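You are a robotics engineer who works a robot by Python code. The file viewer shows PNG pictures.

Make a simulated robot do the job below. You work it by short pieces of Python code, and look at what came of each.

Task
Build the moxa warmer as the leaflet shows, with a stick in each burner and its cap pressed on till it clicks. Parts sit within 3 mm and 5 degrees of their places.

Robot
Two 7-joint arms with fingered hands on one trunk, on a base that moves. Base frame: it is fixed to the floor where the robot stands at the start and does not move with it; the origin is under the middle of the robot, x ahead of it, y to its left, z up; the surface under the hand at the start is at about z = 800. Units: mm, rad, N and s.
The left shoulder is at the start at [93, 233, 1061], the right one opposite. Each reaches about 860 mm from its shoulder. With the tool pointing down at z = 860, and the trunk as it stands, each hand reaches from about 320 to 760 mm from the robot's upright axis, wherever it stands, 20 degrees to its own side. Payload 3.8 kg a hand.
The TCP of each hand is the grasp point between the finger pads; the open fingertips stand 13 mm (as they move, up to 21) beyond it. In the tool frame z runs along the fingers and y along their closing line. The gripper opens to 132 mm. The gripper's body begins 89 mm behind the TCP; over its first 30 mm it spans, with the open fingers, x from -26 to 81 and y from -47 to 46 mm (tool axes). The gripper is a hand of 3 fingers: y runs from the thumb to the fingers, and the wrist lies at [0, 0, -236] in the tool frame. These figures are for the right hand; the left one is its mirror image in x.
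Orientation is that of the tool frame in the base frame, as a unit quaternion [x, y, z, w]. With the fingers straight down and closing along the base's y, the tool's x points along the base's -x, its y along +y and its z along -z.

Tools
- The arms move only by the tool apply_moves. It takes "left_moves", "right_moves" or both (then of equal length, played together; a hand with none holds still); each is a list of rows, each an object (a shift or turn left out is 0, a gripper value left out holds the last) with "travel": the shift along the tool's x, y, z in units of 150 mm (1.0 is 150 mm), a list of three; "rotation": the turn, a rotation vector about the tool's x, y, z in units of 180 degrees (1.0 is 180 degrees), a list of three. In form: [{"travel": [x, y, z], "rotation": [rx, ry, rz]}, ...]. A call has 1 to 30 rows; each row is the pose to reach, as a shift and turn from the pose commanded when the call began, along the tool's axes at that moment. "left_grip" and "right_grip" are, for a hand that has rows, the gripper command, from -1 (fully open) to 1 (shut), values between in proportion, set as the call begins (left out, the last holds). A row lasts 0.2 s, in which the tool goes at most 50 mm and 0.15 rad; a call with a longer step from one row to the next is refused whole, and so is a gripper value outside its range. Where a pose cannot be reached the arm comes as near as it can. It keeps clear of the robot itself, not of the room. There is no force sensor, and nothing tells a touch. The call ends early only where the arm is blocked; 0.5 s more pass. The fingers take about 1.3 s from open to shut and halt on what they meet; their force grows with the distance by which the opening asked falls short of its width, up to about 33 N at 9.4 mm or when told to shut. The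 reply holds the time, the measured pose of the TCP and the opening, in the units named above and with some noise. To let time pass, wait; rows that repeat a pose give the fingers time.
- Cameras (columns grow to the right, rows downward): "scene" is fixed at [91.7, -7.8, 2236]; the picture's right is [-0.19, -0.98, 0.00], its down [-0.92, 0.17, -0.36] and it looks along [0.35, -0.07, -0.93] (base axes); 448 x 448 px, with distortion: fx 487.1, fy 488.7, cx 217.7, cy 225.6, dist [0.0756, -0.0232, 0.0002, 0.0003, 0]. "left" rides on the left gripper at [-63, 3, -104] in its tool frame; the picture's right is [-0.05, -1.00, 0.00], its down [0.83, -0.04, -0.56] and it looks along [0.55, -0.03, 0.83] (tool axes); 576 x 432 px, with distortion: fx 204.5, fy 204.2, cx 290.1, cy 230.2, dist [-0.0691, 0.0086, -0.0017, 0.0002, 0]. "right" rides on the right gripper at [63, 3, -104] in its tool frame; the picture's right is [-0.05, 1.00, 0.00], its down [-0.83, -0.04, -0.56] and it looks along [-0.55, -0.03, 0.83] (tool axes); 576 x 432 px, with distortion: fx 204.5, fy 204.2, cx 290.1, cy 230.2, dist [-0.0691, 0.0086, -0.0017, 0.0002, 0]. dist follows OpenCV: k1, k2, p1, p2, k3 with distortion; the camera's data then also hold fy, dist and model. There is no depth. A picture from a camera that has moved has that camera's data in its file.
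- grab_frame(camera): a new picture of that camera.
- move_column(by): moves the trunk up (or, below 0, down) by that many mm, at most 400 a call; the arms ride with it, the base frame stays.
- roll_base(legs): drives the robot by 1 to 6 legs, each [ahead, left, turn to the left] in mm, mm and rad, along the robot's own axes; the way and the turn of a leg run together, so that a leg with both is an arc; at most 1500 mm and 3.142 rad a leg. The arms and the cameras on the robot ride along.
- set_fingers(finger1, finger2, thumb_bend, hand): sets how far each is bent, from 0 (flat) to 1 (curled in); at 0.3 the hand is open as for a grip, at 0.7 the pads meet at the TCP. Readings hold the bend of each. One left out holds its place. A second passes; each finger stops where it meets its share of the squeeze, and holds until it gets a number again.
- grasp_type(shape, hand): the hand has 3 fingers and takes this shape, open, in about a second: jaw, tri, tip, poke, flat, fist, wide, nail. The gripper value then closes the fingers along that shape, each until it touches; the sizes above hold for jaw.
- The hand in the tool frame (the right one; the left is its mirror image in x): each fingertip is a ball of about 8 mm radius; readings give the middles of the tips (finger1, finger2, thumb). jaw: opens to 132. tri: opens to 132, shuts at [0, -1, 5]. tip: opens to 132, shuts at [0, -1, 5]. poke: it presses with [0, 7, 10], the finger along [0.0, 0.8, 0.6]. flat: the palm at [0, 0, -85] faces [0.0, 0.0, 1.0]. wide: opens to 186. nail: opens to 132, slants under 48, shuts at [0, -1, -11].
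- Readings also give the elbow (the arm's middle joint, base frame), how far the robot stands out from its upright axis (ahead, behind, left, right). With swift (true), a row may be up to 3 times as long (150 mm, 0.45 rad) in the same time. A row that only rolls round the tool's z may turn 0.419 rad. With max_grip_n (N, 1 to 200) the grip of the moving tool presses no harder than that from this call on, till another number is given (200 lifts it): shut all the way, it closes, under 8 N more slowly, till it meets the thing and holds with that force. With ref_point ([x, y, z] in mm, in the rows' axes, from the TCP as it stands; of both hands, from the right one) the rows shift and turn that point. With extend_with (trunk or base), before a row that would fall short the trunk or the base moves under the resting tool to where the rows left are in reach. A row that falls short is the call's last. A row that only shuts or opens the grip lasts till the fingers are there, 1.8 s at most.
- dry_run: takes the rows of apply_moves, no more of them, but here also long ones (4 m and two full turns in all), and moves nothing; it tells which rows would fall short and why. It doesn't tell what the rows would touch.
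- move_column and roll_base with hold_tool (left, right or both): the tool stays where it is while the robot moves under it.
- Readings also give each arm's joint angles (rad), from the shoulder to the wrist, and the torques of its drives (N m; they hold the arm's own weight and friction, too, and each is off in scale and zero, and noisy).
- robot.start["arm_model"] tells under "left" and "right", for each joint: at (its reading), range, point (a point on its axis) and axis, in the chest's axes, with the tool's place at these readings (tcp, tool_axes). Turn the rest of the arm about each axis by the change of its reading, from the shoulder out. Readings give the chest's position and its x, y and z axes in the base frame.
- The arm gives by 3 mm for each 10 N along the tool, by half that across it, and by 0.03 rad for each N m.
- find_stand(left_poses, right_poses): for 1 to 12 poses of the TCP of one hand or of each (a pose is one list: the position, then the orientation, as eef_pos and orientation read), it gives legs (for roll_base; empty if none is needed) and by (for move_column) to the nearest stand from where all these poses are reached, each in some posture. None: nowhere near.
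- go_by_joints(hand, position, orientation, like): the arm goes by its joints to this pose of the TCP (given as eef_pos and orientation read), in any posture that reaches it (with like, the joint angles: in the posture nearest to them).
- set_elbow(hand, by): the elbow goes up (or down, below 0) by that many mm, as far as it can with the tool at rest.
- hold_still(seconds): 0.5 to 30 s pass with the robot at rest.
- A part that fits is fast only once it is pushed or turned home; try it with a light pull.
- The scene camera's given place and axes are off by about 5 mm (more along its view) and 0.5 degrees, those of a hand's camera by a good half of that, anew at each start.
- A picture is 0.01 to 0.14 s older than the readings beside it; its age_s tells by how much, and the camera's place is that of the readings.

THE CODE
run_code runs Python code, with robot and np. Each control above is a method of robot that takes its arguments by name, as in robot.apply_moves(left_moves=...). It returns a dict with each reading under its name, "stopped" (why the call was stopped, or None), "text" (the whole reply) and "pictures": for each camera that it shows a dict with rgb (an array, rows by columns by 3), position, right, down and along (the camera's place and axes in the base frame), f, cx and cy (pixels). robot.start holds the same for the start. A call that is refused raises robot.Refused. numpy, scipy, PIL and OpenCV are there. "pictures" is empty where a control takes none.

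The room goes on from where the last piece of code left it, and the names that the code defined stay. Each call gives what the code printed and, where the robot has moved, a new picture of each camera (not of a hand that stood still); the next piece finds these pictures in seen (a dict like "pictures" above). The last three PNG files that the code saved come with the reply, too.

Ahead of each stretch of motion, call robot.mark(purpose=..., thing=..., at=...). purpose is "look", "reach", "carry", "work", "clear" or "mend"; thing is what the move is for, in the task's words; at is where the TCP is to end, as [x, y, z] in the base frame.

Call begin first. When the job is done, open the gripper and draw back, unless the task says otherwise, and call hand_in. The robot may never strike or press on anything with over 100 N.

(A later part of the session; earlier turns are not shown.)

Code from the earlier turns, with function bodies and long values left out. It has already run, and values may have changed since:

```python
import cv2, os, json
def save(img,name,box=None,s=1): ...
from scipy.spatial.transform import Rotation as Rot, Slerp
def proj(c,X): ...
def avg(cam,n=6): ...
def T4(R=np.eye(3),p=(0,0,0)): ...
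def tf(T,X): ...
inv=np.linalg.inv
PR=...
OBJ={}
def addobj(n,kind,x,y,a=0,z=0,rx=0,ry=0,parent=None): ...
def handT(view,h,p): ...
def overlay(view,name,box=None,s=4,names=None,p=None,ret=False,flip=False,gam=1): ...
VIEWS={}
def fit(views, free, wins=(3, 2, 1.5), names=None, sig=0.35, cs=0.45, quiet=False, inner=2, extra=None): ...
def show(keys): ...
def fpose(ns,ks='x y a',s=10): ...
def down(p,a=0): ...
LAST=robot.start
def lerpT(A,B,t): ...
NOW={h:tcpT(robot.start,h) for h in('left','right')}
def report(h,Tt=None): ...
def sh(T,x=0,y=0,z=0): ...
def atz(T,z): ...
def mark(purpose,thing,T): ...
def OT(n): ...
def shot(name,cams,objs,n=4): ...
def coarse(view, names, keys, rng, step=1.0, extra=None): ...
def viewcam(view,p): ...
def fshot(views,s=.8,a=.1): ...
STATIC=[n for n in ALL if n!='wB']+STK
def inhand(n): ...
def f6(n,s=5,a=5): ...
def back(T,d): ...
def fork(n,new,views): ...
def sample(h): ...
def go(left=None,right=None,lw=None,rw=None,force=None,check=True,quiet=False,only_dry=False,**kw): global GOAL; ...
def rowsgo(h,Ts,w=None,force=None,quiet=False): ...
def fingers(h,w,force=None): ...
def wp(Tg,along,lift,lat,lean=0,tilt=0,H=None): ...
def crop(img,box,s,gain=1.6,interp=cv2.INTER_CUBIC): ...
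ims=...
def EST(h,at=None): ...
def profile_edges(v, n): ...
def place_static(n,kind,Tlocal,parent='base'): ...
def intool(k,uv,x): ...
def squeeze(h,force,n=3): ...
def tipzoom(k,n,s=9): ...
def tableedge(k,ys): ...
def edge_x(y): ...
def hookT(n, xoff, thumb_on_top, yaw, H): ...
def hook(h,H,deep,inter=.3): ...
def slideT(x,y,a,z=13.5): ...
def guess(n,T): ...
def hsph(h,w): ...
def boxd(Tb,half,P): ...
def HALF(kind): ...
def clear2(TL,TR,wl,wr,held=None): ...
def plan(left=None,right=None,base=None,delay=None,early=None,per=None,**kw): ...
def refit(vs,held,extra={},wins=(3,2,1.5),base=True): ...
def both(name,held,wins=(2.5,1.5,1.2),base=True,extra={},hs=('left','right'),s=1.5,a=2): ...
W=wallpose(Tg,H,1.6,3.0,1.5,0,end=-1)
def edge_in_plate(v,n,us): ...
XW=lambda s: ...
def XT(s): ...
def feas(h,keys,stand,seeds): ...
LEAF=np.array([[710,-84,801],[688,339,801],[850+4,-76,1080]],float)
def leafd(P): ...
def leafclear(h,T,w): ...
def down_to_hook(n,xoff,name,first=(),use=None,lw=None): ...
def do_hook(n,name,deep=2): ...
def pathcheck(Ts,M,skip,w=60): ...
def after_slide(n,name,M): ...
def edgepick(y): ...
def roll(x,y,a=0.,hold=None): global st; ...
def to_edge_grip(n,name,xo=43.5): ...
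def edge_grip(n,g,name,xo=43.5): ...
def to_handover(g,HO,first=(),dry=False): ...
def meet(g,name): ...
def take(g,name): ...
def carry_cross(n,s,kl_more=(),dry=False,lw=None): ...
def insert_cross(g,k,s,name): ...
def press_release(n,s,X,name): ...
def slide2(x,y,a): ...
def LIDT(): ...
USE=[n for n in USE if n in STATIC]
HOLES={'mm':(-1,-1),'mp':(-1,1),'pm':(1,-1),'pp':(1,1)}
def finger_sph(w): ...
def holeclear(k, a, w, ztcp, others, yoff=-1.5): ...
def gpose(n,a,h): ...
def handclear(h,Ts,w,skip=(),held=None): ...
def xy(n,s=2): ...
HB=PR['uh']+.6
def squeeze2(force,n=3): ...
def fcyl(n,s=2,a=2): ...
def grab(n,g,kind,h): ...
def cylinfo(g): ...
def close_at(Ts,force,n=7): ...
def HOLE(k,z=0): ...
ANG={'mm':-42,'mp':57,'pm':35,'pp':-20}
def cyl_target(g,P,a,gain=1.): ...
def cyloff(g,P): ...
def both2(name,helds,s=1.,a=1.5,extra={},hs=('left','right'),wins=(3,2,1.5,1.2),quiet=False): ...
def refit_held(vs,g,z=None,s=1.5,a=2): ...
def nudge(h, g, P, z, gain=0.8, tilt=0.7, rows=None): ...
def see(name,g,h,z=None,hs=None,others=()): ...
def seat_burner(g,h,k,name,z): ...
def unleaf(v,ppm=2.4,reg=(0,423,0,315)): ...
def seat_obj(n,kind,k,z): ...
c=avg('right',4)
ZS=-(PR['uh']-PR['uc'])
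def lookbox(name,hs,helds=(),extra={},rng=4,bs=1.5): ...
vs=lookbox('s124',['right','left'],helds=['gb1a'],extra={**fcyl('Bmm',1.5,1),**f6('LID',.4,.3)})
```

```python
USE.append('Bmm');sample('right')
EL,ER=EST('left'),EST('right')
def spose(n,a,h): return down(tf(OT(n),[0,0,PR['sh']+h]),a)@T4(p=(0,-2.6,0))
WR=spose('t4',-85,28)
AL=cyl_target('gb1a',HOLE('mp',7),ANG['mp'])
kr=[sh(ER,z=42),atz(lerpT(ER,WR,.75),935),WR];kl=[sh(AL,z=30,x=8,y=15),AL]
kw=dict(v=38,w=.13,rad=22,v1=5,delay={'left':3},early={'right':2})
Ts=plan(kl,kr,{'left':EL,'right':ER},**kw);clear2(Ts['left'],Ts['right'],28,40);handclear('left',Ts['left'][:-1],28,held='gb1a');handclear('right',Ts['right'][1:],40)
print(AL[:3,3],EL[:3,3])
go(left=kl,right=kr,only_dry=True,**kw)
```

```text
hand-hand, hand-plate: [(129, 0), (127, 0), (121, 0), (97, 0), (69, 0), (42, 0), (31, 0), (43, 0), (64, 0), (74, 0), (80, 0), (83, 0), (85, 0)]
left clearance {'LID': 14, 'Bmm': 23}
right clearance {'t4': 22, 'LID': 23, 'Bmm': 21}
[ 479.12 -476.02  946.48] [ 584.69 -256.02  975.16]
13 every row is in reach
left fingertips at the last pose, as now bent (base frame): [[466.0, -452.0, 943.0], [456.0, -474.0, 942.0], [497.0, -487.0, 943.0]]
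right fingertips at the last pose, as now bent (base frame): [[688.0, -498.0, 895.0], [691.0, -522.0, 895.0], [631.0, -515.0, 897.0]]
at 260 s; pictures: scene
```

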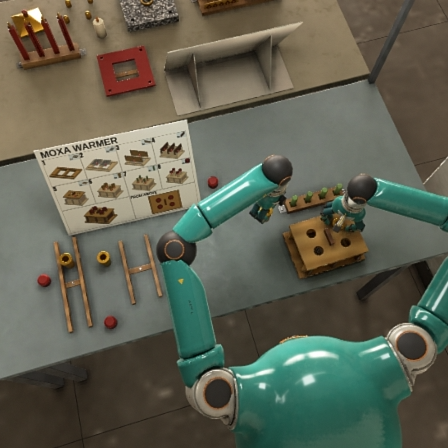

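```python
kw=dict(v=38,w=.13,rad=22,v1=5,delay={'left':5},early={'right':4})
Ts=plan(kl,kr,{'left':EL,'right':ER},**kw);clear2(Ts['left'],Ts['right'],28,40)
mark('carry','burner',cyl_target('gb1a',HOLE('mp',ZS),ANG['mp']))
r=go(left=kl,right=kr,**kw)
def see(name,g,h,z=None,hs=None,others=(),extra={},s=.8,a=1.2):
    g2=fork(g,name+'g',[])
    vs=shot(name,list(hs or [h]),STATIC+[g2]+list(others),n=4)
    import io,contextlib
    for v in vs:
        k=v['cam'];ks=[name+k+'.%d'%i for i in range(6)];use=[n for n in STATIC if n in('LID','rack') or n[0]=='B']
        with contextlib.redirect_stdout(io.StringIO()): coarse(v,use,ks[:3],3.5,.7)
        fit([v],{q:(0,1.5 if q[-1] in'012' else .15) for q in ks},wins=(2.5,1.5),names=use,quiet=True)
    fr={**fshot(vs,1.5,.15),**fpose(['base'],s=.6),**fcyl(g2,s,a),**extra}
    if z is not None: fr[g2+'.z']=(z,.15)
    s_=fit(vs,fr,wins=(3,2,1.5,1.2),quiet=True)
    for v in vs:
        k=v['cam'];NOW[k]=handT(v,k,PR)
    print(h,'vs aim',(NOW[h][:3,3]-EST(h)[:3,3]).round(2),'fit',{k[0][-1]+k[1][-3:]:round(x[1],2) for k,x in s_.items() if k[1] in(g2,'LID')},'base',[round(PR['base.'+q],2) for q in'xya']);cylinfo(g2);return g2,vs[0]
g,v=see('s125','gb1a','left',56.8,hs=['left','right']);sample('left');sample('right');d=cyloff(g,HOLE('mp'))
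overlay(v,'o2.png',box=(130,40,450,330),s=3.2,gam=.8);overlay(VIEWS['s125r'],'o.png',box=(0,0,576,432),s=1.9,gam=.8)
```

```text
hand-hand, hand-plate: [(129, 0), (127, 0), (121, 0), (112, 0), (106, 0), (90, 0), (75, 0), (66, 0), (61, 0), (68, 0), (81, 0), (78, 0), (80, 0), (83, 0), (85, 0)]
rows 15
t=263.1 left pos [ 479.2 -476.8  946.6] w 27.3 tips [[-11.8, 23.2, 4.8], [11.8, 19.8, 5.1], [0.3, -22.2, 4.1]] q [2.459, 0.016, -1.292, 0.88, -1.325, 1.696, 0.824] | err mm [ 0.08 -0.78  0.12] deg [-0.14 -0.1  -0.28]
t=263.1 right pos [ 658.5 -514.1  901.3] w 44.1 tips [[12.4, 29.8, 5.4], [-12.0, 30.2, 4.5], [0.4, -30.7, 4.0]] q [2.026, 1.19, -1.307, 1.374, 1.724, -1.649, 0.569] | err mm [-1.5  -0.61  0.8 ] deg [ 0.15  0.33 -0.06]
left vs aim [-0.16 -0.97  0.94] fit {'lLID': 0.2, 'l25g': 0.2, 'rLID': 0.25, 'r25g': 0.66} base [np.float64(501.06), np.float64(-429.5), np.float64(96.44)]
s125g bottom in tool [-0.17  0.64 56.79] axis [ 1.27 -0.38] deg
s125g bottom vs goal [ 0.4  -1.01  7.99] tilt deg [ 0.12 -0.18]
o2.png box (130, 40, 450, 330) s 3.2
o.png box (0, 0, 576, 432) s 1.9
at 263 s; pictures: scene, right, left, o2.png, o.png
```

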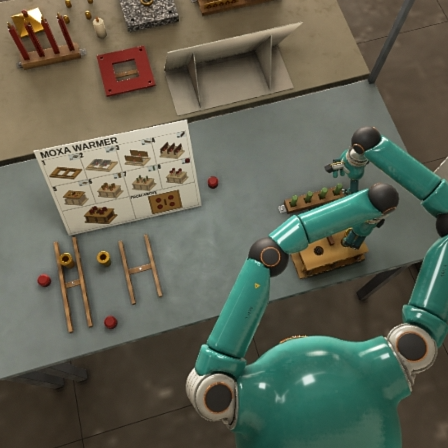

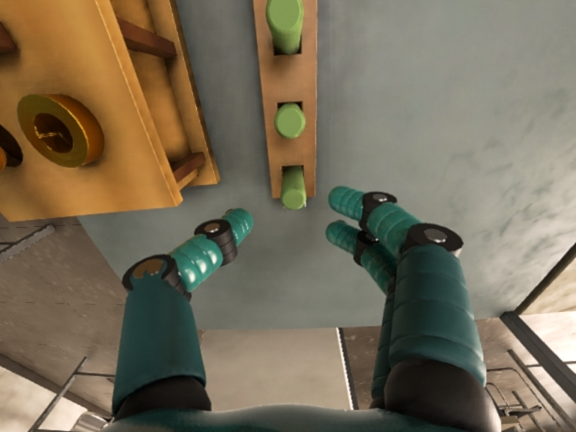

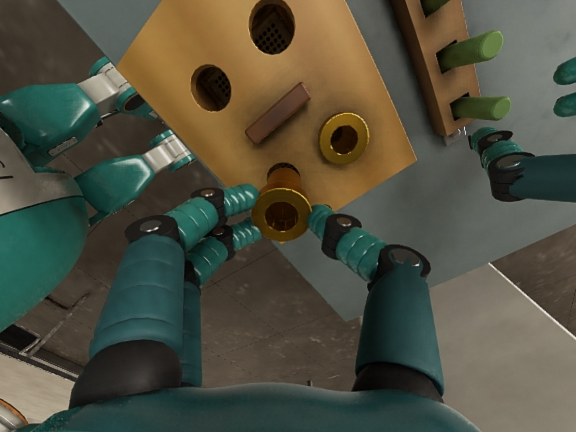

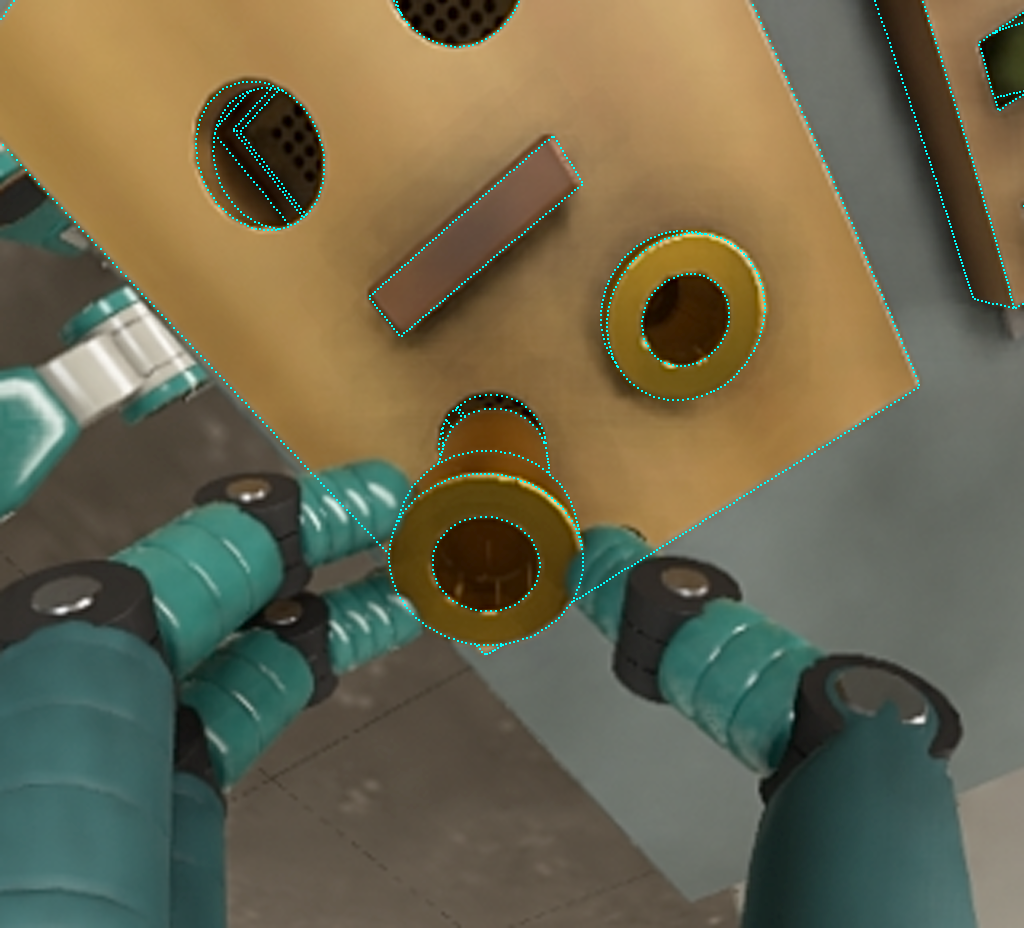

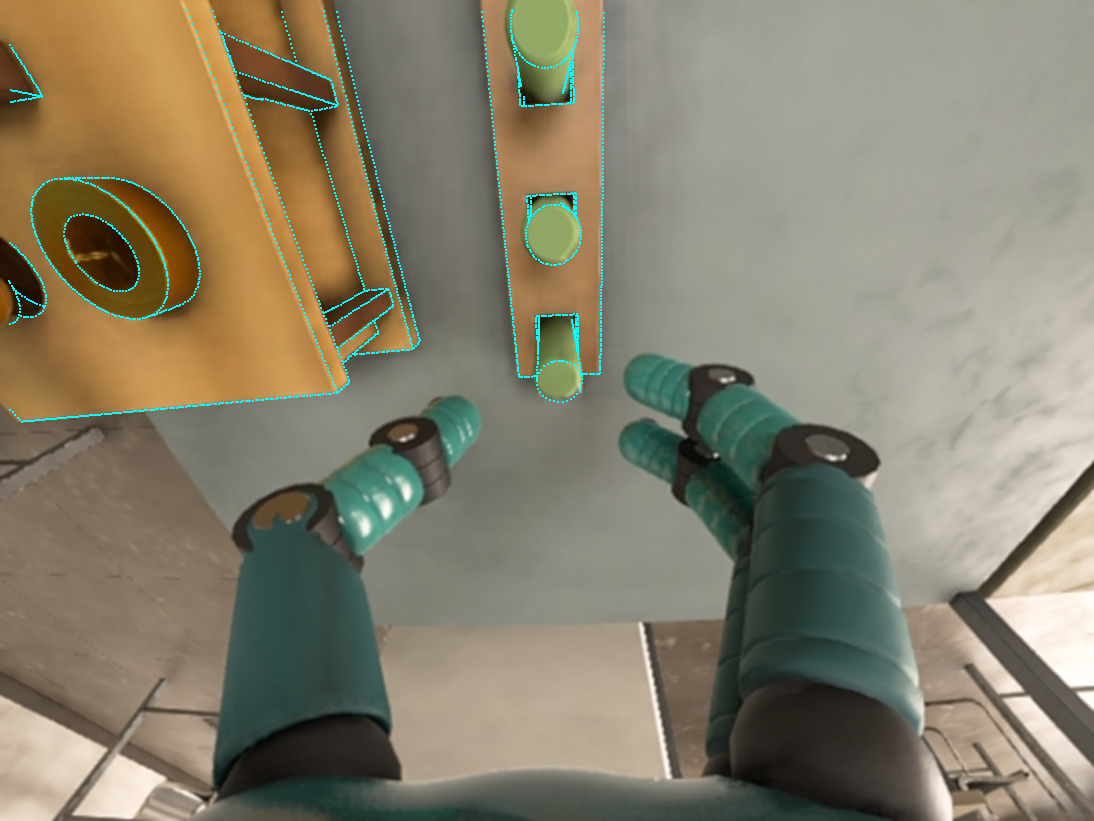

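```python
def nudge(h,g,P,z,gain=.8,tilt=.7,rows=None,force=None):
    T=OT(g);d=np.array(P)-T[:3,3];E=EST(h);w=np.cross(T[:3,2],[0,0,1.])*tilt;R=Rot.from_rotvec(w).as_matrix()
    b=tf(E@inhand(g),[0,0,0]);out=[]
    for zz in(rows or [z]):
        b2=b+[d[0]*gain,d[1]*gain,d[2]+zz];out.append(T4(R@E[:3,:3],b2+R@(E[:3,3]-b)))
    return rowsgo(h,out,quiet=True,force=force,w=0 if force else None)
nudge('left',g,HOLE('mp'),None,gain=.6,rows=[4,1,-1.8],force=22)
g,v=see('s126',g,'left',56.8);sample('left');d=cyloff(g,HOLE('mp'));report('left')
overlay(v,'o2.png',box=(240,140,330,250),s=8,gam=.8)
```

```text
left vs aim [-0.04  1.28 -0.96] fit {'lLID': 0.18, 'l26g': 0.19} base [np.float64(501.05), np.float64(-429.19), np.float64(96.46)]
s126g bottom in tool [ 0.05  0.92 56.76] axis [1.45 0.09] deg
s126g bottom vs goal [-0.4   0.85 -2.85] tilt deg [ 0.6  -0.26]
t=264.0 left pos [ 480.7 -475.5  937.5] w 27.2 tips [[-12.0, 21.6, 5.1], [11.8, 19.8, 5.1], [0.3, -22.2, 4.1]] q [2.438, 0.026, -1.3, 0.915, -1.333, 1.679, 0.84]
o2.png box (240, 140, 330, 250) s 8
at 264 s; pictures: scene, left, o2.png
```

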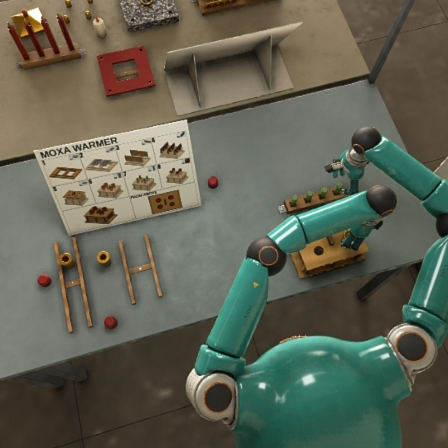

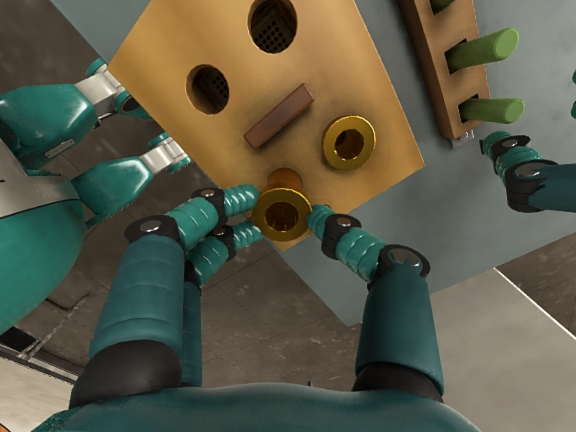

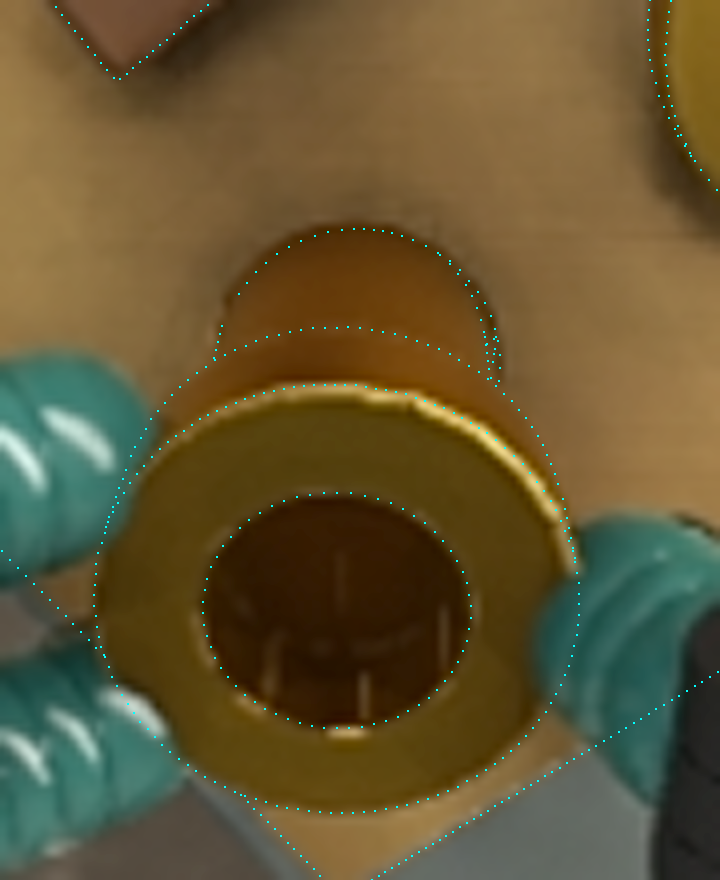

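```python
def slipcheck(v,g):
    g2=fork(g,'tmpg',[]);w=dict(v);w['objs']=[g2];z0=PR[g2+'.z']
    import io,contextlib
    with contextlib.redirect_stdout(io.StringIO()): coarse(w,[g2],[g2+'.x',g2+'.z'],[4,10],[.5,.7])
    fit([w],{g2+'.'+q:(None,2) for q in'xyz'},wins=(2,1.5),names=[g2],quiet=True);return PR[g2+'.z']-z0
def run_down(g,h,k,name,z):
    nudge(h,g,HOLE(k),None,gain=.45,tilt=.3,rows=[-4.5,-7,-10,-14])
    g,v=see(name,g,h,z);d=cyloff(g,HOLE(k));sl=slipcheck(v,g);print('slip',round(sl,1))
    if sl<-2.5: return g,v,False
    sample(h);T=OT(g);top=tf(T,[0,0,45]);dz=HOLE(k)[2]+13.9-NOW[h][2,3]
    E=EST(h);dxy=(HOLE(k)-(top+T[:3,3])/2)[:2]*.45
    rowsgo(h,[sh(E,dxy[0],dxy[1],dz*f) for f in(.2,.45,.7,.9,1)],quiet=True)
    g,v=see(name+'b',g,h,z);d=cyloff(g,HOLE(k,ZS));sl=slipcheck(v,g);print('slip',round(sl,1),'hand above lid',round(NOW[h][2,3]-HOLE(k)[2],1))
    return g,v,sl>-2.5
g,v,ok=run_down(g,'left','mp','s127',56.8);print(ok)
overlay(v,'o2.png',box=(200,100,400,290),s=4.5,gam=.8)
```

```text
left vs aim [-1.07  0.11  1.17] fit {'lLID': 0.2, 'l27g': 0.19} base [np.float64(501.0), np.float64(-429.09), np.float64(96.44)]
s127g bottom in tool [ 0.11  0.47 56.75] axis [ 1.53 -0.36] deg
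s127g bottom vs goal [ -1.12   0.07 -12.71] tilt deg [0.25 0.09]
slip 2.0
left vs aim [-1.34  1.55  0.67] fit {'lLID': 0.28, 'l7bg': 0.14} base [np.float64(500.92), np.float64(-428.72), np.float64(96.33)]
s127bg bottom in tool [ 0.67  0.52 56.76] axis [ 2.02 -0.3 ] deg
s127bg bottom vs goal [-1.47  0.36  2.06] tilt deg [0.57 0.45]
slip -0.3 hand above lid 14.0
True
o2.png box (200, 100, 400, 290) s 4.5
at 266 s; pictures: scene, left, o2.png
```

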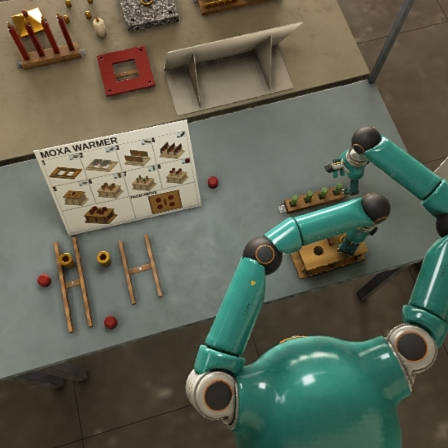

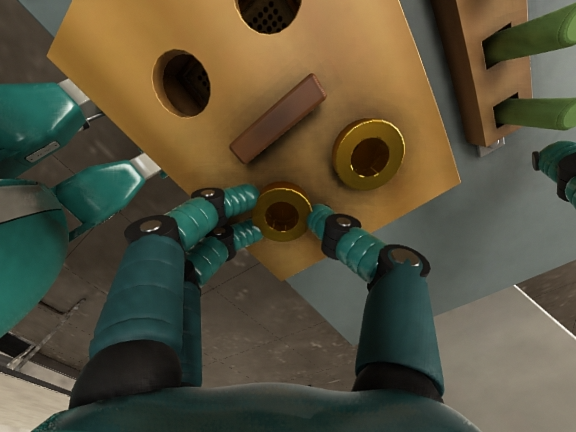

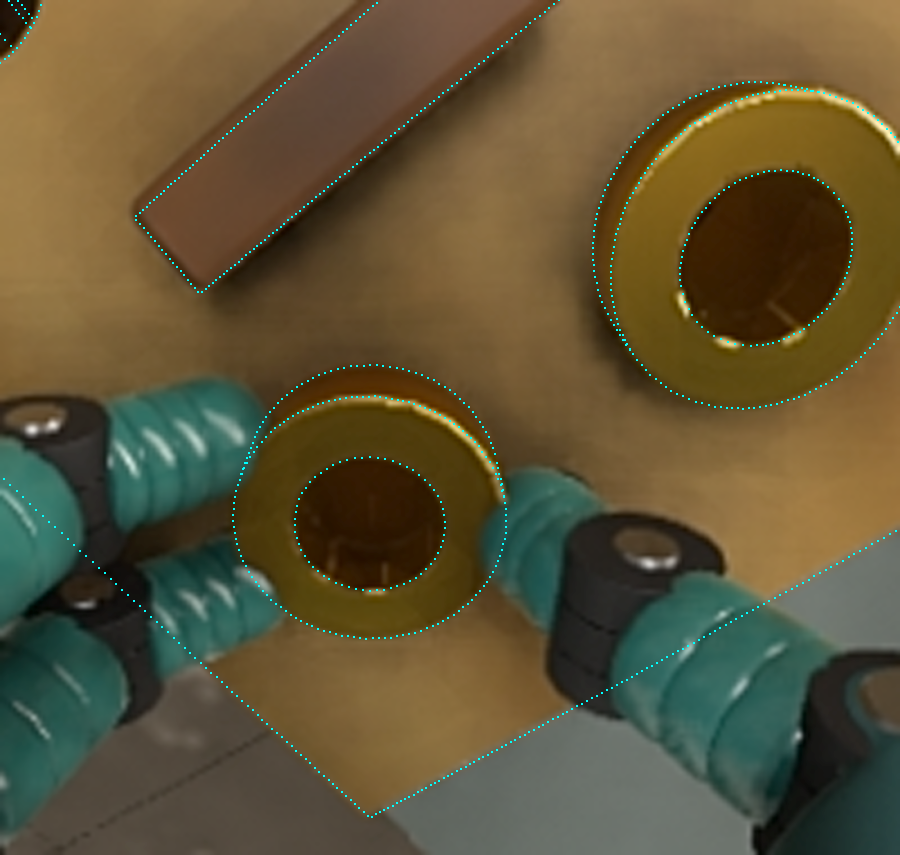

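```python
def release_burner(h,k,name):
    mark('clear','burner',sh(NOW[h],z=45))
    r=fingers(h,43);n='B'+k;seat_obj(n,'burner',k,ZS);USE.append(n)
    vs=lookbox(name,[h],extra={n+'.x':(None,1),n+'.y':(None,1),n+'.z':(None,2)});sample(h);return vs[0]
v=release_burner('left','mp','s128')
def fetch_burner(n,a,name):
    G=gpose(n,a,HB);EL=EST('left')
    kl=[sh(EL,z=45),atz(lerpT(EL,G,.25),945),sh(G,z=62),sh(G,z=12)]
    kw=dict(v=46,w=.14,rad=28,v1=6)
    Ts=plan(kl,None,{'left':EL},**kw);handclear('left',Ts['left'][1:],52)
    mark('reach','burner',G)
    r=go(left=kl,lw=52,**kw)
    v=shot(name,['left'],STATIC,n=4)[0];ks=[name+'left.%d'%i for i in range(6)]
    for q in ks: PR[q]=0.
    use=[x for x in('r1','r2','k2','k3','b3','b4') if x in STATIC]
    coarse(v,use,ks[:3],3.5,.7);fit([v],fshot([v]),wins=(3,2,1.5),names=use,quiet=True)
    coarse(v,[n],[n+'.x',n+'.y'],4,.4)
    fit([v],{**fshot([v],1.5,.15),**xy(n,2)},wins=(2.5,1.5,1.2),names=use,quiet=True);show(xy(n))
    NOW['left']=handT(v,'left',PR);print('vs aim',NOW['left'][:3,3]-EST('left')[:3,3],'vs reading',NOW['left'][:3,3]-LAST['left_eef_pos']);sample('left')
    print(n,'top in tool',tf(inv(NOW['left']),OT(n)[:3,3]+[0,0,PR['uh']]));return v
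if abs(PR['Bmp.z']-ZS)<1.6:
    v=fetch_burner('b3',35,'s129')
overlay(v,'o2.png',box=(0,0,576,432),s=1.9,gam=.8)
```

```text
t=267.9 left pos [ 478.7 -474.6  895.6] w 45.1 tips [[-12.7, 28.4, 5.0], [11.2, 29.0, 4.9], [0.2, -32.2, 3.2]] q [2.372, 0.03, -1.34, 0.981, -1.368, 1.616, 0.874]
left vs aim [-1.11  2.05  0.74] vs reading [-1.31  1.19  1.13]
base.x=501.07(0.14) base.y=-428.80(0.21) base.a=96.31(0.07) Bmp.x=-40.69(0.15) Bmp.y=28.72(0.13) Bmp.z=-44.65(0.36)
{'lrack': 0.15, 'lt3': 0.24, 'lt4': 0.25, 'lLID': 0.29, 'lBmm': 0.19, 'lBmp': 0.17}
left clearance {'b3': 10, 'LID': 29}
rows 21
t=272.8 left pos [578.1 229.8 871.1] w 51.7 tips [[-11.8, 33.9, 5.0], [11.5, 33.8, 5.2], [0.4, -34.8, 4.2]] q [1.742, 1.653, -1.23, 1.487, -1.384, 1.532, -0.698] | err mm [0.34 1.9  0.87] deg [-0.11 -0.03  0.17]
coarse {'s129left.0': np.float64(0.7), 's129left.1': np.float64(0.0), 's129left.2': np.float64(0.0)} score 16.5 median 7.5
coarse {'b3.x': np.float64(-0.4), 'b3.y': np.float64(-0.4)} score 19.1 median 6.4
b3.x=576.52(0.09) b3.y=228.70(0.09)
vs aim [-1.27  0.96  0.69] vs reading [-1.61 -0.94 -0.18]
b3 top in tool [ 0.13 -0.15 13.06]
o2.png box (0, 0, 576, 432) s 1.9
at 273 s; pictures: scene, left, o2.png
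```

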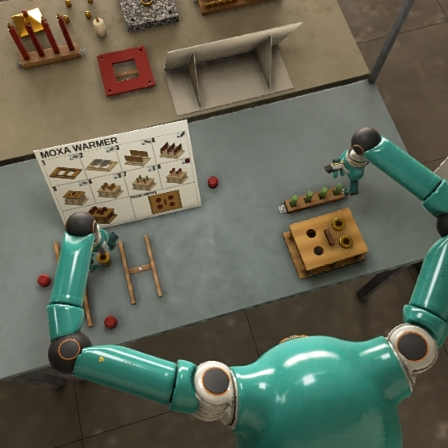

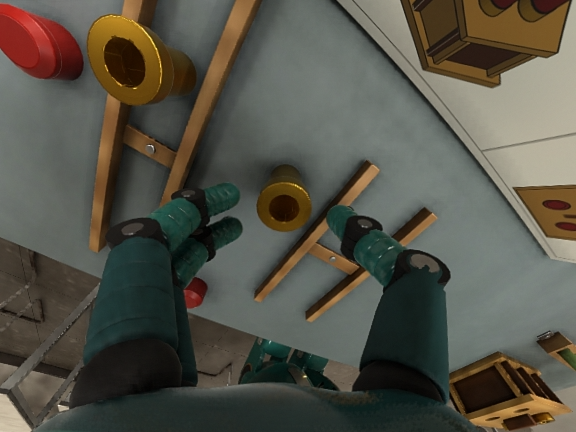

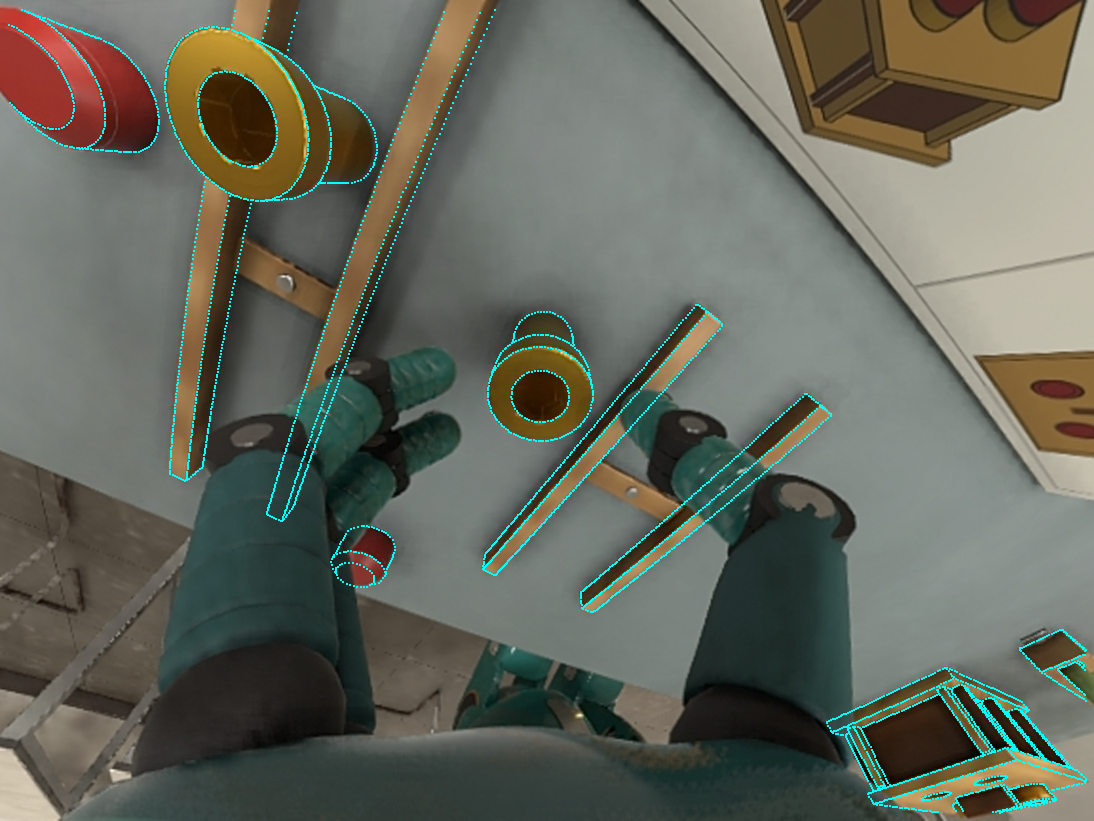

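```python
def table_look(name,n,h='left'):
    v=shot(name,[h],STATIC,n=4)[0];ks=[name+h+'.%d'%i for i in range(6)]
    for q in ks: PR[q]=0.
    import io,contextlib
    use=[x for x in STATIC if OBJ[x]['parent'] is None and x!='base']
    with contextlib.redirect_stdout(io.StringIO()): coarse(v,use,ks[:3],3.5,.7)
    fit([v],fshot([v],1.5,.15),wins=(2.5,1.5,1.2),names=use,quiet=True)
    NOW[h]=handT(v,h,PR);print('vs aim',(NOW[h][:3,3]-EST(h)[:3,3]).round(2));sample(h);return v
def grip_burner(n,a,g,name):
    G=gpose(n,a,HB)
    r=go(left=[G],v=9,v0=9,v1=4,quiet=True)
    v=table_look(name,n);e=tf(inv(NOW['left']),OT(n)[:3,3]+[0,0,PR['uh']]);print('top in tool',e)
    EL=EST('left');zt=NOW['left'][2,3]
    if abs(e[2]-.4)>.8 or abs(e[0])>1.5 or abs(e[1]-1.5)>1.8:
        close_at({'left':lerpT(EL,G,.7)},22);zt+=.7*(G[2,3]-zt)
    else: squeeze('left',22,3)
    grab(n,g,'burner','left');z=zt-PR['tz']
    v=shot(name+'b',['left'],[g],n=4)[0]
    fit([v],{**fcyl(g),g+'.z':(z,.2)},wins=(4,3,2,1.5),names=[g],quiet=True);cylinfo(g)
    overlay(v,'o.png',box=(200,140,380,290),s=5,gam=.8,names=[g]);return z
zb=grip_burner('b3',35,'gb3','s130')
def carry_burner(g,k,name,z,dry=False):
    EL=EST('left');AL=cyl_target(g,HOLE(k,7),ANG[k])
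    kl=[sh(EL,z=70),atz(lerpT(EL,AL,.35),972),sh(AL,z=24),AL]
    kw=dict(v=42,w=.12,rad=30,v0=5,acc=8,v1=5)
    Ts=plan(kl,None,{'left':EL},**kw);handclear('left',Ts['left'][:-1],28,held=g);clear2(Ts['left'][-4:],[NOW['right']]*4,28,44)
    if dry: return go(left=kl,only_dry=True,**kw)
    mark('carry','burner',cyl_target(g,HOLE(k,ZS),ANG[k]))
    r=go(left=kl,**kw)
    g,v=see(name,g,'left',z);sample('left');d=cyloff(g,HOLE(k));return g,v
carry_burner('gb3','pm','s131',zb,dry=True)
```

```text
vs aim [ 0.23  1.3  -0.78]
top in tool [ 0.92  0.58 -0.41]
t=275.2 left pos [576.8 225.8 857.1] w 28.4 tips [[-12.0, 21.9, 4.6], [12.3, 21.1, 5.2], [0.3, -22.1, 3.4]] q [1.717, 1.648, -1.237, 1.499, -1.389, 1.499, -0.689] | err mm [-0.61 -2.   -0.95] deg [-0.13  0.01  0.13]
gb3 bottom in tool [ 0.24  0.97 56.77] axis [ 0.76 -0.67] deg
o.png box (200, 140, 380, 290) s 5
left clearance {'LID': 15}
hand-hand, hand-plate: [(88, 0), (81, 0), (80, 0), (79, 0)]
21 every row is in reach
left fingertips at the last pose, as now bent (base frame): [[523.0, -359.0, 942.0], [504.0, -374.0, 941.0], [538.0, -402.0, 943.0]]
at 275 s; pictures: scene, left, o.png
```

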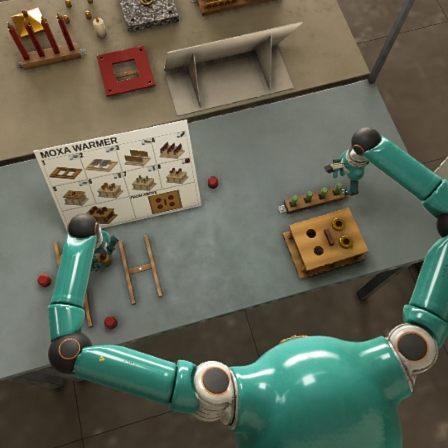

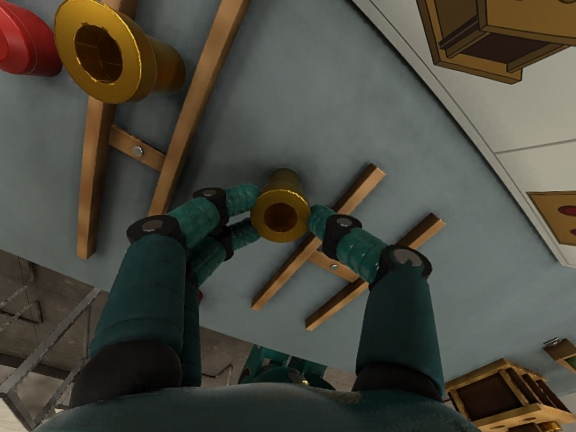

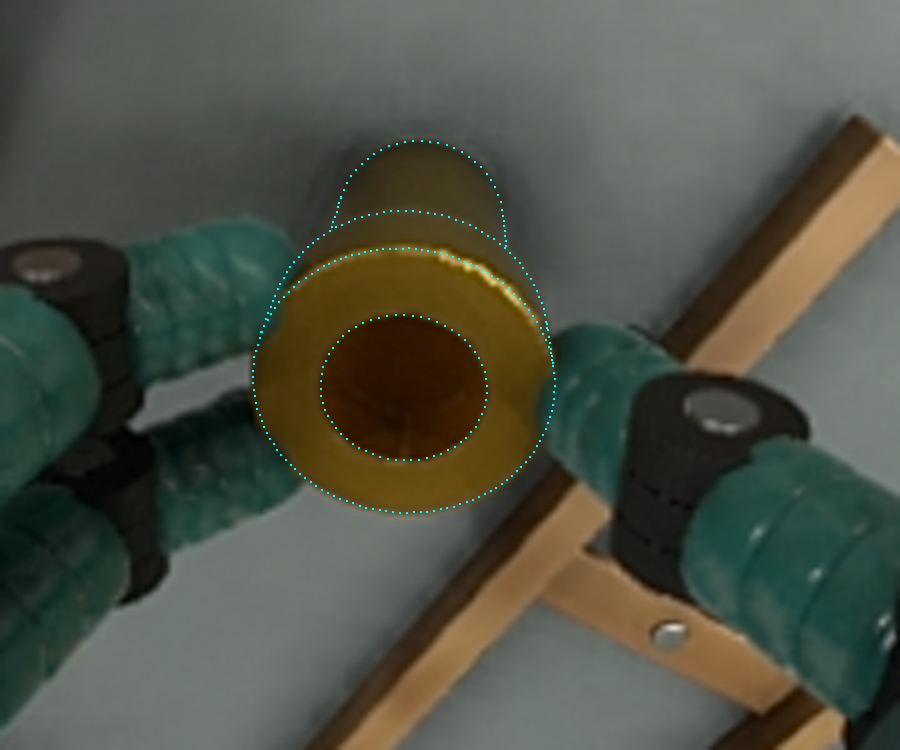

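```python
g,v=carry_burner('gb3','pm','s131',zb)
def dip(g,k,name,z):
    d=OT(g)[:3,3]-HOLE(k)
    if np.hypot(*d[:2])>1.8:
        nudge('left',g,HOLE(k),2.2,gain=.7);g,v=see(name+'a',g,'left',z);sample('left');d=cyloff(g,HOLE(k))
    nudge('left',g,HOLE(k),None,gain=.6,rows=[4,1,-1.8] if d[2]>5 else [.5,-1.8])
    g,v=see(name,g,'left',z);sample('left');d=cyloff(g,HOLE(k));return g,v,d
if np.hypot(*(OT(g)[:3,3]-HOLE('pm'))[:2])<4:
    g,v,d=dip(g,'pm','s132',zb)
overlay(v,'o2.png',box=(170,100,400,300),s=4.2,gam=.8)
```

```text
left clearance {'LID': 15}
hand-hand, hand-plate: [(88, 0), (81, 0), (80, 0), (79, 0)]
rows 21
t=279.9 left pos [ 524.4 -384.7  945.2] w 28.4 tips [[-12.0, 21.9, 4.6], [12.3, 21.1, 5.2], [0.1, -21.2, 2.5]] q [2.327, 0.316, -1.267, 1.208, -1.372, 1.703, 0.456] | err mm [-0.41  0.24 -1.33] deg [0.02 0.07 0.28]
left vs aim [-0.86 -0.15 -1.47] fit {'lLID': 0.22, 'l31g': 0.35} base [np.float64(501.38), np.float64(-429.14), np.float64(96.35)]
s131g bottom in tool [-0.07  0.63 57.  ] axis [ 0.05 -0.95] deg
s131g bottom vs goal [-0.75  0.09  5.29] tilt deg [-0.68 -0.21]
left vs aim [-0.22  0.42  0.61] fit {'lLID': 0.29, 'l32g': 0.42} base [np.float64(501.23), np.float64(-429.09), np.float64(96.31)]
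s132g bottom in tool [-0.65  0.54 56.97] axis [-0.6  -0.98] deg
s132g bottom vs goal [ 0.2   0.54 -0.9 ] tilt deg [-0.64 -0.24]
o2.png box (170, 100, 400, 300) s 4.2
at 281 s; pictures: scene, left, o2.png
```

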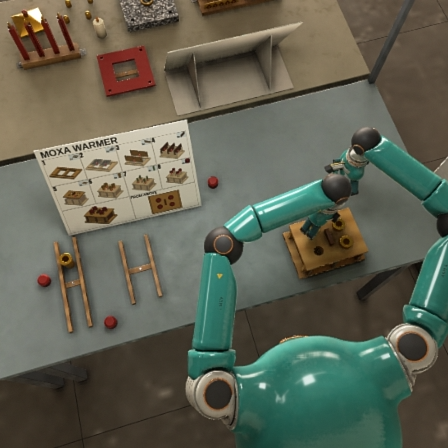

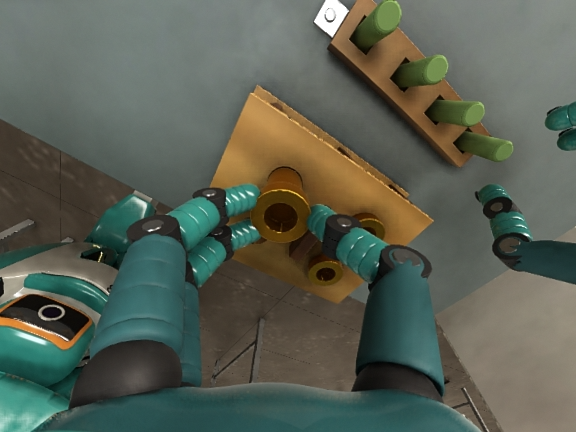

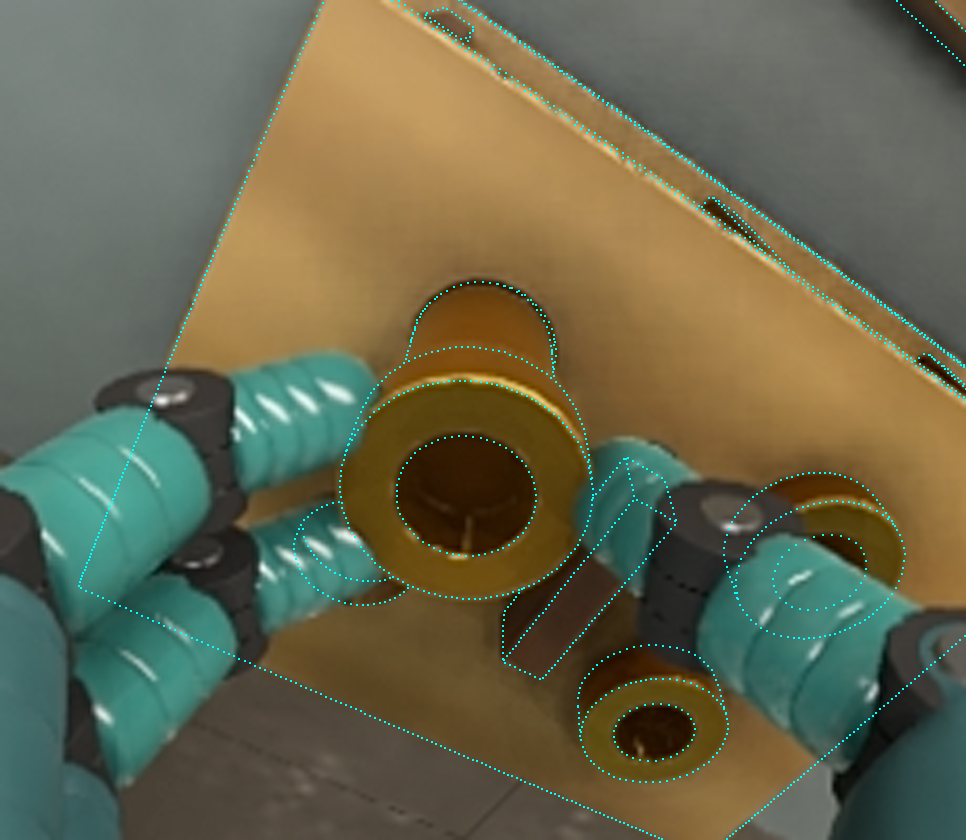

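```python
import inspect
g,v,ok=run_down(g,'left','pm','s133',zb);print(ok)
```

```text
left vs aim [0.58 0.15 0.44] fit {'lLID': 0.38, 'l33g': 0.32} base [np.float64(501.31), np.float64(-429.02), np.float64(96.21)]
s133g bottom in tool [-0.93  0.48 56.97] axis [-0.62 -1.02] deg
s133g bottom vs goal [  1.25   0.57 -13.49] tilt deg [-0.72 -0.26]
slip -3.5
False
at 282 s; pictures: scene, left
```

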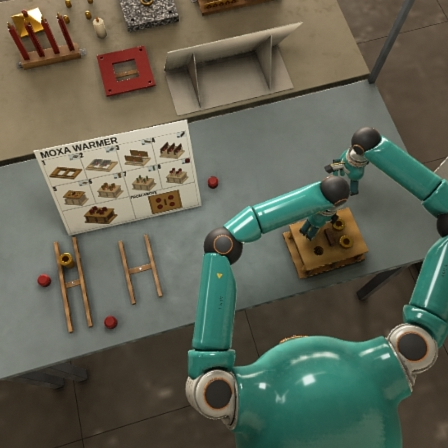

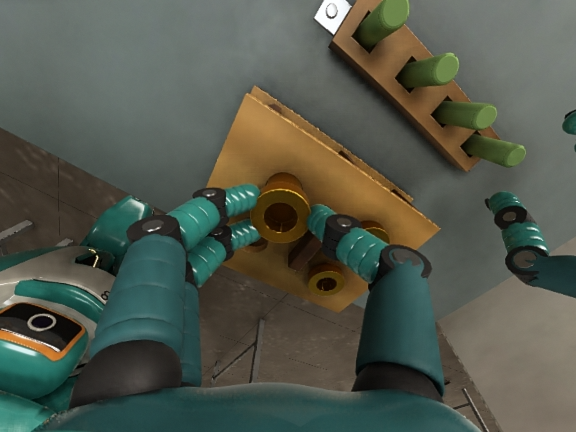

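```python
print([k for k in VIEWS if k.startswith('s13')])
v0_=VIEWS['s132left'] if 's132left' in VIEWS else None
print(v.keys())
overlay(v,'o1.png',box=(220,150,360,270),s=6,gam=.8,names=[g,'LID'])
from PIL import Image
a=[VIEWS[k] for k in VIEWS if k.startswith('s132') or k.startswith('s133')]
ims=[Image.fromarray(np.clip(x['rgb'],0,255).astype('uint8')[150:270,220:360]).resize((560,480),Image.BICUBIC) for x in a]
W=Image.new('RGB',(560*len(ims),480))
for i,m in enumerate(ims): W.paste(m,(560*i,0))
W.save('o2.png');print(LAST['left_gripper_width'] if 'left_gripper_width' in LAST else [k for k in LAST])
```

```text
['s13r', 's130l', 's130bl', 's131l', 's132l', 's133l']
dict_keys(['shot', 'cam', 'c', 'tcp', 'objs', 'r', 'mask'])
o1.png box (220, 150, 360, 270) s 6
Traceback (most recent call last):
  File "code186", line 7, in <module>
    ims=[Image.fromarray(np.clip(x['rgb'],0,255).astype('uint8')[150:270,220:360]).resize((560,480),Image.BICUBIC) for x in a]
                                 ~^^^^^^^
KeyError: 'rgb'
at 282 s; pictures: o1.png
```

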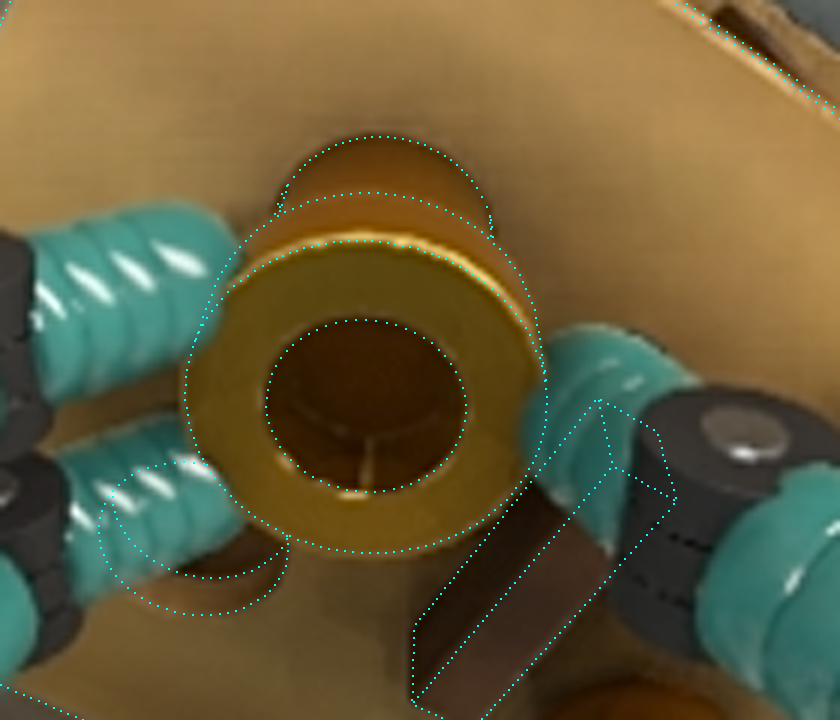

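```python
a=[VIEWS[k] for k in ('s131l','s132l','s133l')]
print(a[0]['c'].keys() if isinstance(a[0]['c'],dict) else type(a[0]['c']))
ims=[Image.fromarray(np.clip(x['c']['rgb'],0,255).astype('uint8')[160:260,230:340]).resize((550,500),Image.BICUBIC) for x in a]
W=Image.new('RGB',(550*len(ims),500))
for i,m in enumerate(ims): W.paste(m,(550*i,0))
W.save('o2.png');print({k:LAST[k] for k in LAST if 'left' in k and ('grip' in k or 'open' in k or 'width' in k)})
for q in ('s131g','s132g','s133g'): cylinfo(q)
```

```text
dict_keys(['position', 'right', 'down', 'along', 'f', 'cx', 'cy', 'fy', 'dist', 'model', 'age_s', 'rgb', 'spread'])
{'left_grip_width': 28.4}
s131g bottom in tool [-0.07  0.63 57.  ] axis [ 0.05 -0.95] deg
s132g bottom in tool [-0.65  0.54 56.97] axis [-0.6  -0.98] deg
s133g bottom in tool [-0.93  0.48 56.97] axis [-0.62 -1.02] deg
at 282 s; pictures: o2.png
```

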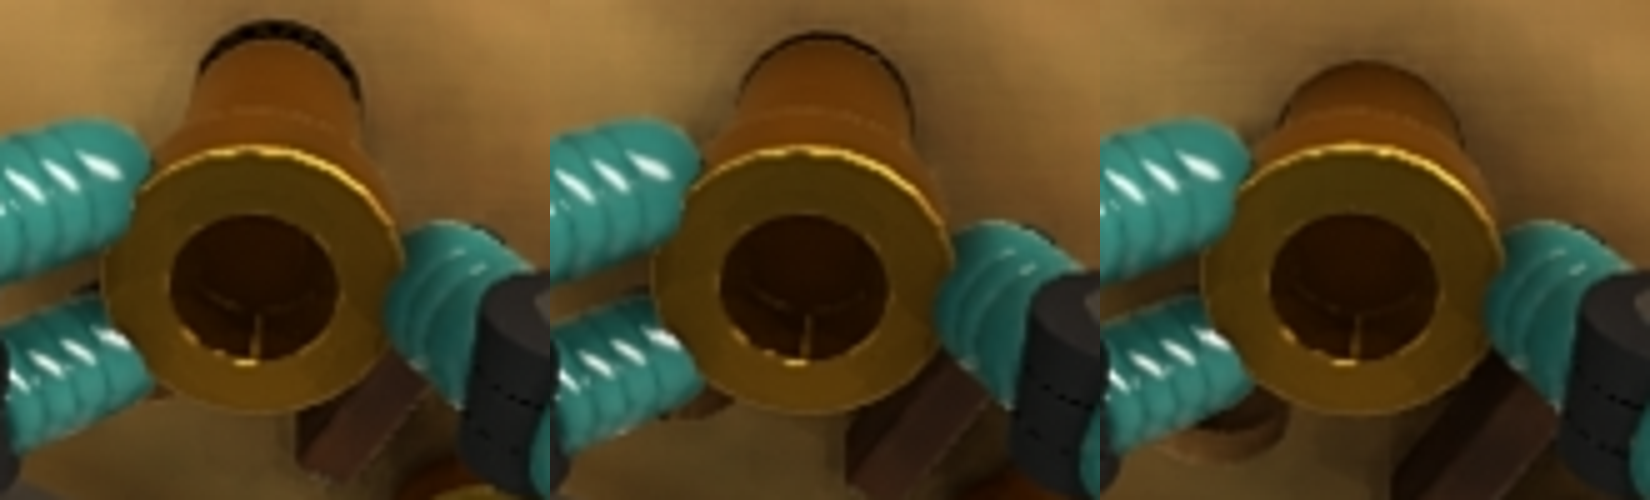

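```python
import cv2
def patchshift(va,vb,box=(252,185,312,240)):
    A=np.asarray(va['c']['rgb'],np.float32);B=np.asarray(vb['c']['rgb'],np.float32)
    x0,y0,x1,y1=box;m=14
    r=cv2.matchTemplate(B[y0-m:y1+m,x0-m:x1+m],A[y0:y1,x0:x1],cv2.TM_CCOEFF_NORMED)
    j,i=np.unravel_index(r.argmax(),r.shape);return i-m,j-m,round(float(r.max()),2)
print(patchshift(VIEWS['s131l'],VIEWS['s133l']))
def run_down2(g,h,k,name,z,vref):
    sample(h);T=OT(g);top=tf(T,[0,0,45]);dz=HOLE(k)[2]+13.9-NOW[h][2,3]
    E=EST(h);dxy=(HOLE(k)-(top+T[:3,3])/2)[:2]*.45
    rowsgo(h,[sh(E,dxy[0],dxy[1],dz*f) for f in(.2,.45,.7,.9,1)],quiet=True)
    g,v=see(name,g,h,z);d=cyloff(g,HOLE(k,ZS));ps=patchshift(vref,v);print('patch',ps,'hand above lid',round(NOW[h][2,3]-HOLE(k)[2],1))
    return g,v
g,v=run_down2(g,'left','pm','s133b',zb,VIEWS['s131l'])
```

```text
(np.int64(0), np.int64(0), 0.96)
left vs aim [ 0.63 -0.01  1.21] fit {'lLID': 0.36, 'l3bg': 0.25} base [np.float64(501.51), np.float64(-429.18), np.float64(96.45)]
s133bg bottom in tool [-0.83  0.38 56.96] axis [-0.54 -1.31] deg
s133bg bottom vs goal [1.29 0.16 2.76] tilt deg [-0.86 -0.11]
patch (np.int64(0), np.int64(0), 0.95) hand above lid 14.9
at 283 s; pictures: scene, left
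```

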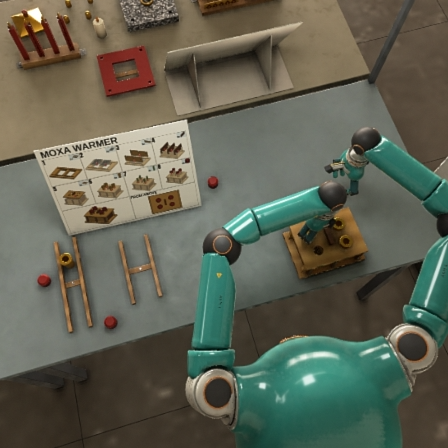

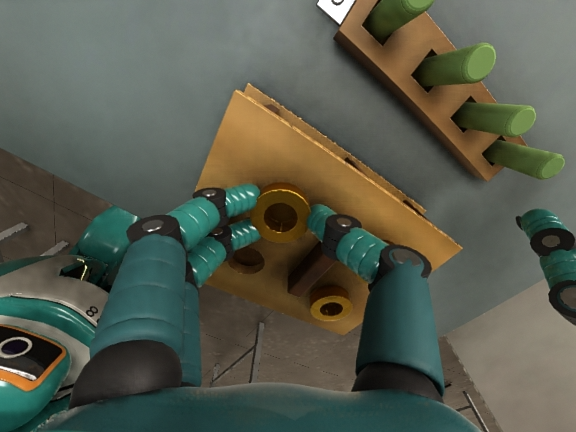

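```python
v=release_burner('left','pm','s134');overlay(v,'o1.png',box=(200,140,400,330),s=5,gam=.8,names=['Bpm','Bmm','Bmp','LID'])
```

```text
t=284.7 left pos [ 525.4 -384.1  896.5] w 42.5 tips [[-12.7, 29.0, 4.9], [12.1, 29.3, 5.2], [0.4, -30.2, 4.9]] q [2.248, 0.311, -1.307, 1.244, -1.417, 1.634, 0.466]
left vs aim [ 0.58 -0.12  1.41] vs reading [ 0.31 -1.07  1.37]
base.x=501.39(0.10) base.y=-429.24(0.15) base.a=96.47(0.06) Bpm.x=41.91(0.11) Bpm.y=-29.35(0.17) Bpm.z=-44.01(0.35)
{'lbase': 0.31, 'lrack': 0.19, 'lt2': 0.51, 'lt3': 0.5, 'lt4': 0.53, 'lLID': 0.33, 'lBmp': 0.29, 'lBpm': 0.17}
o1.png box (200, 140, 400, 330) s 5
at 285 s; pictures: scene, left, o1.png
```

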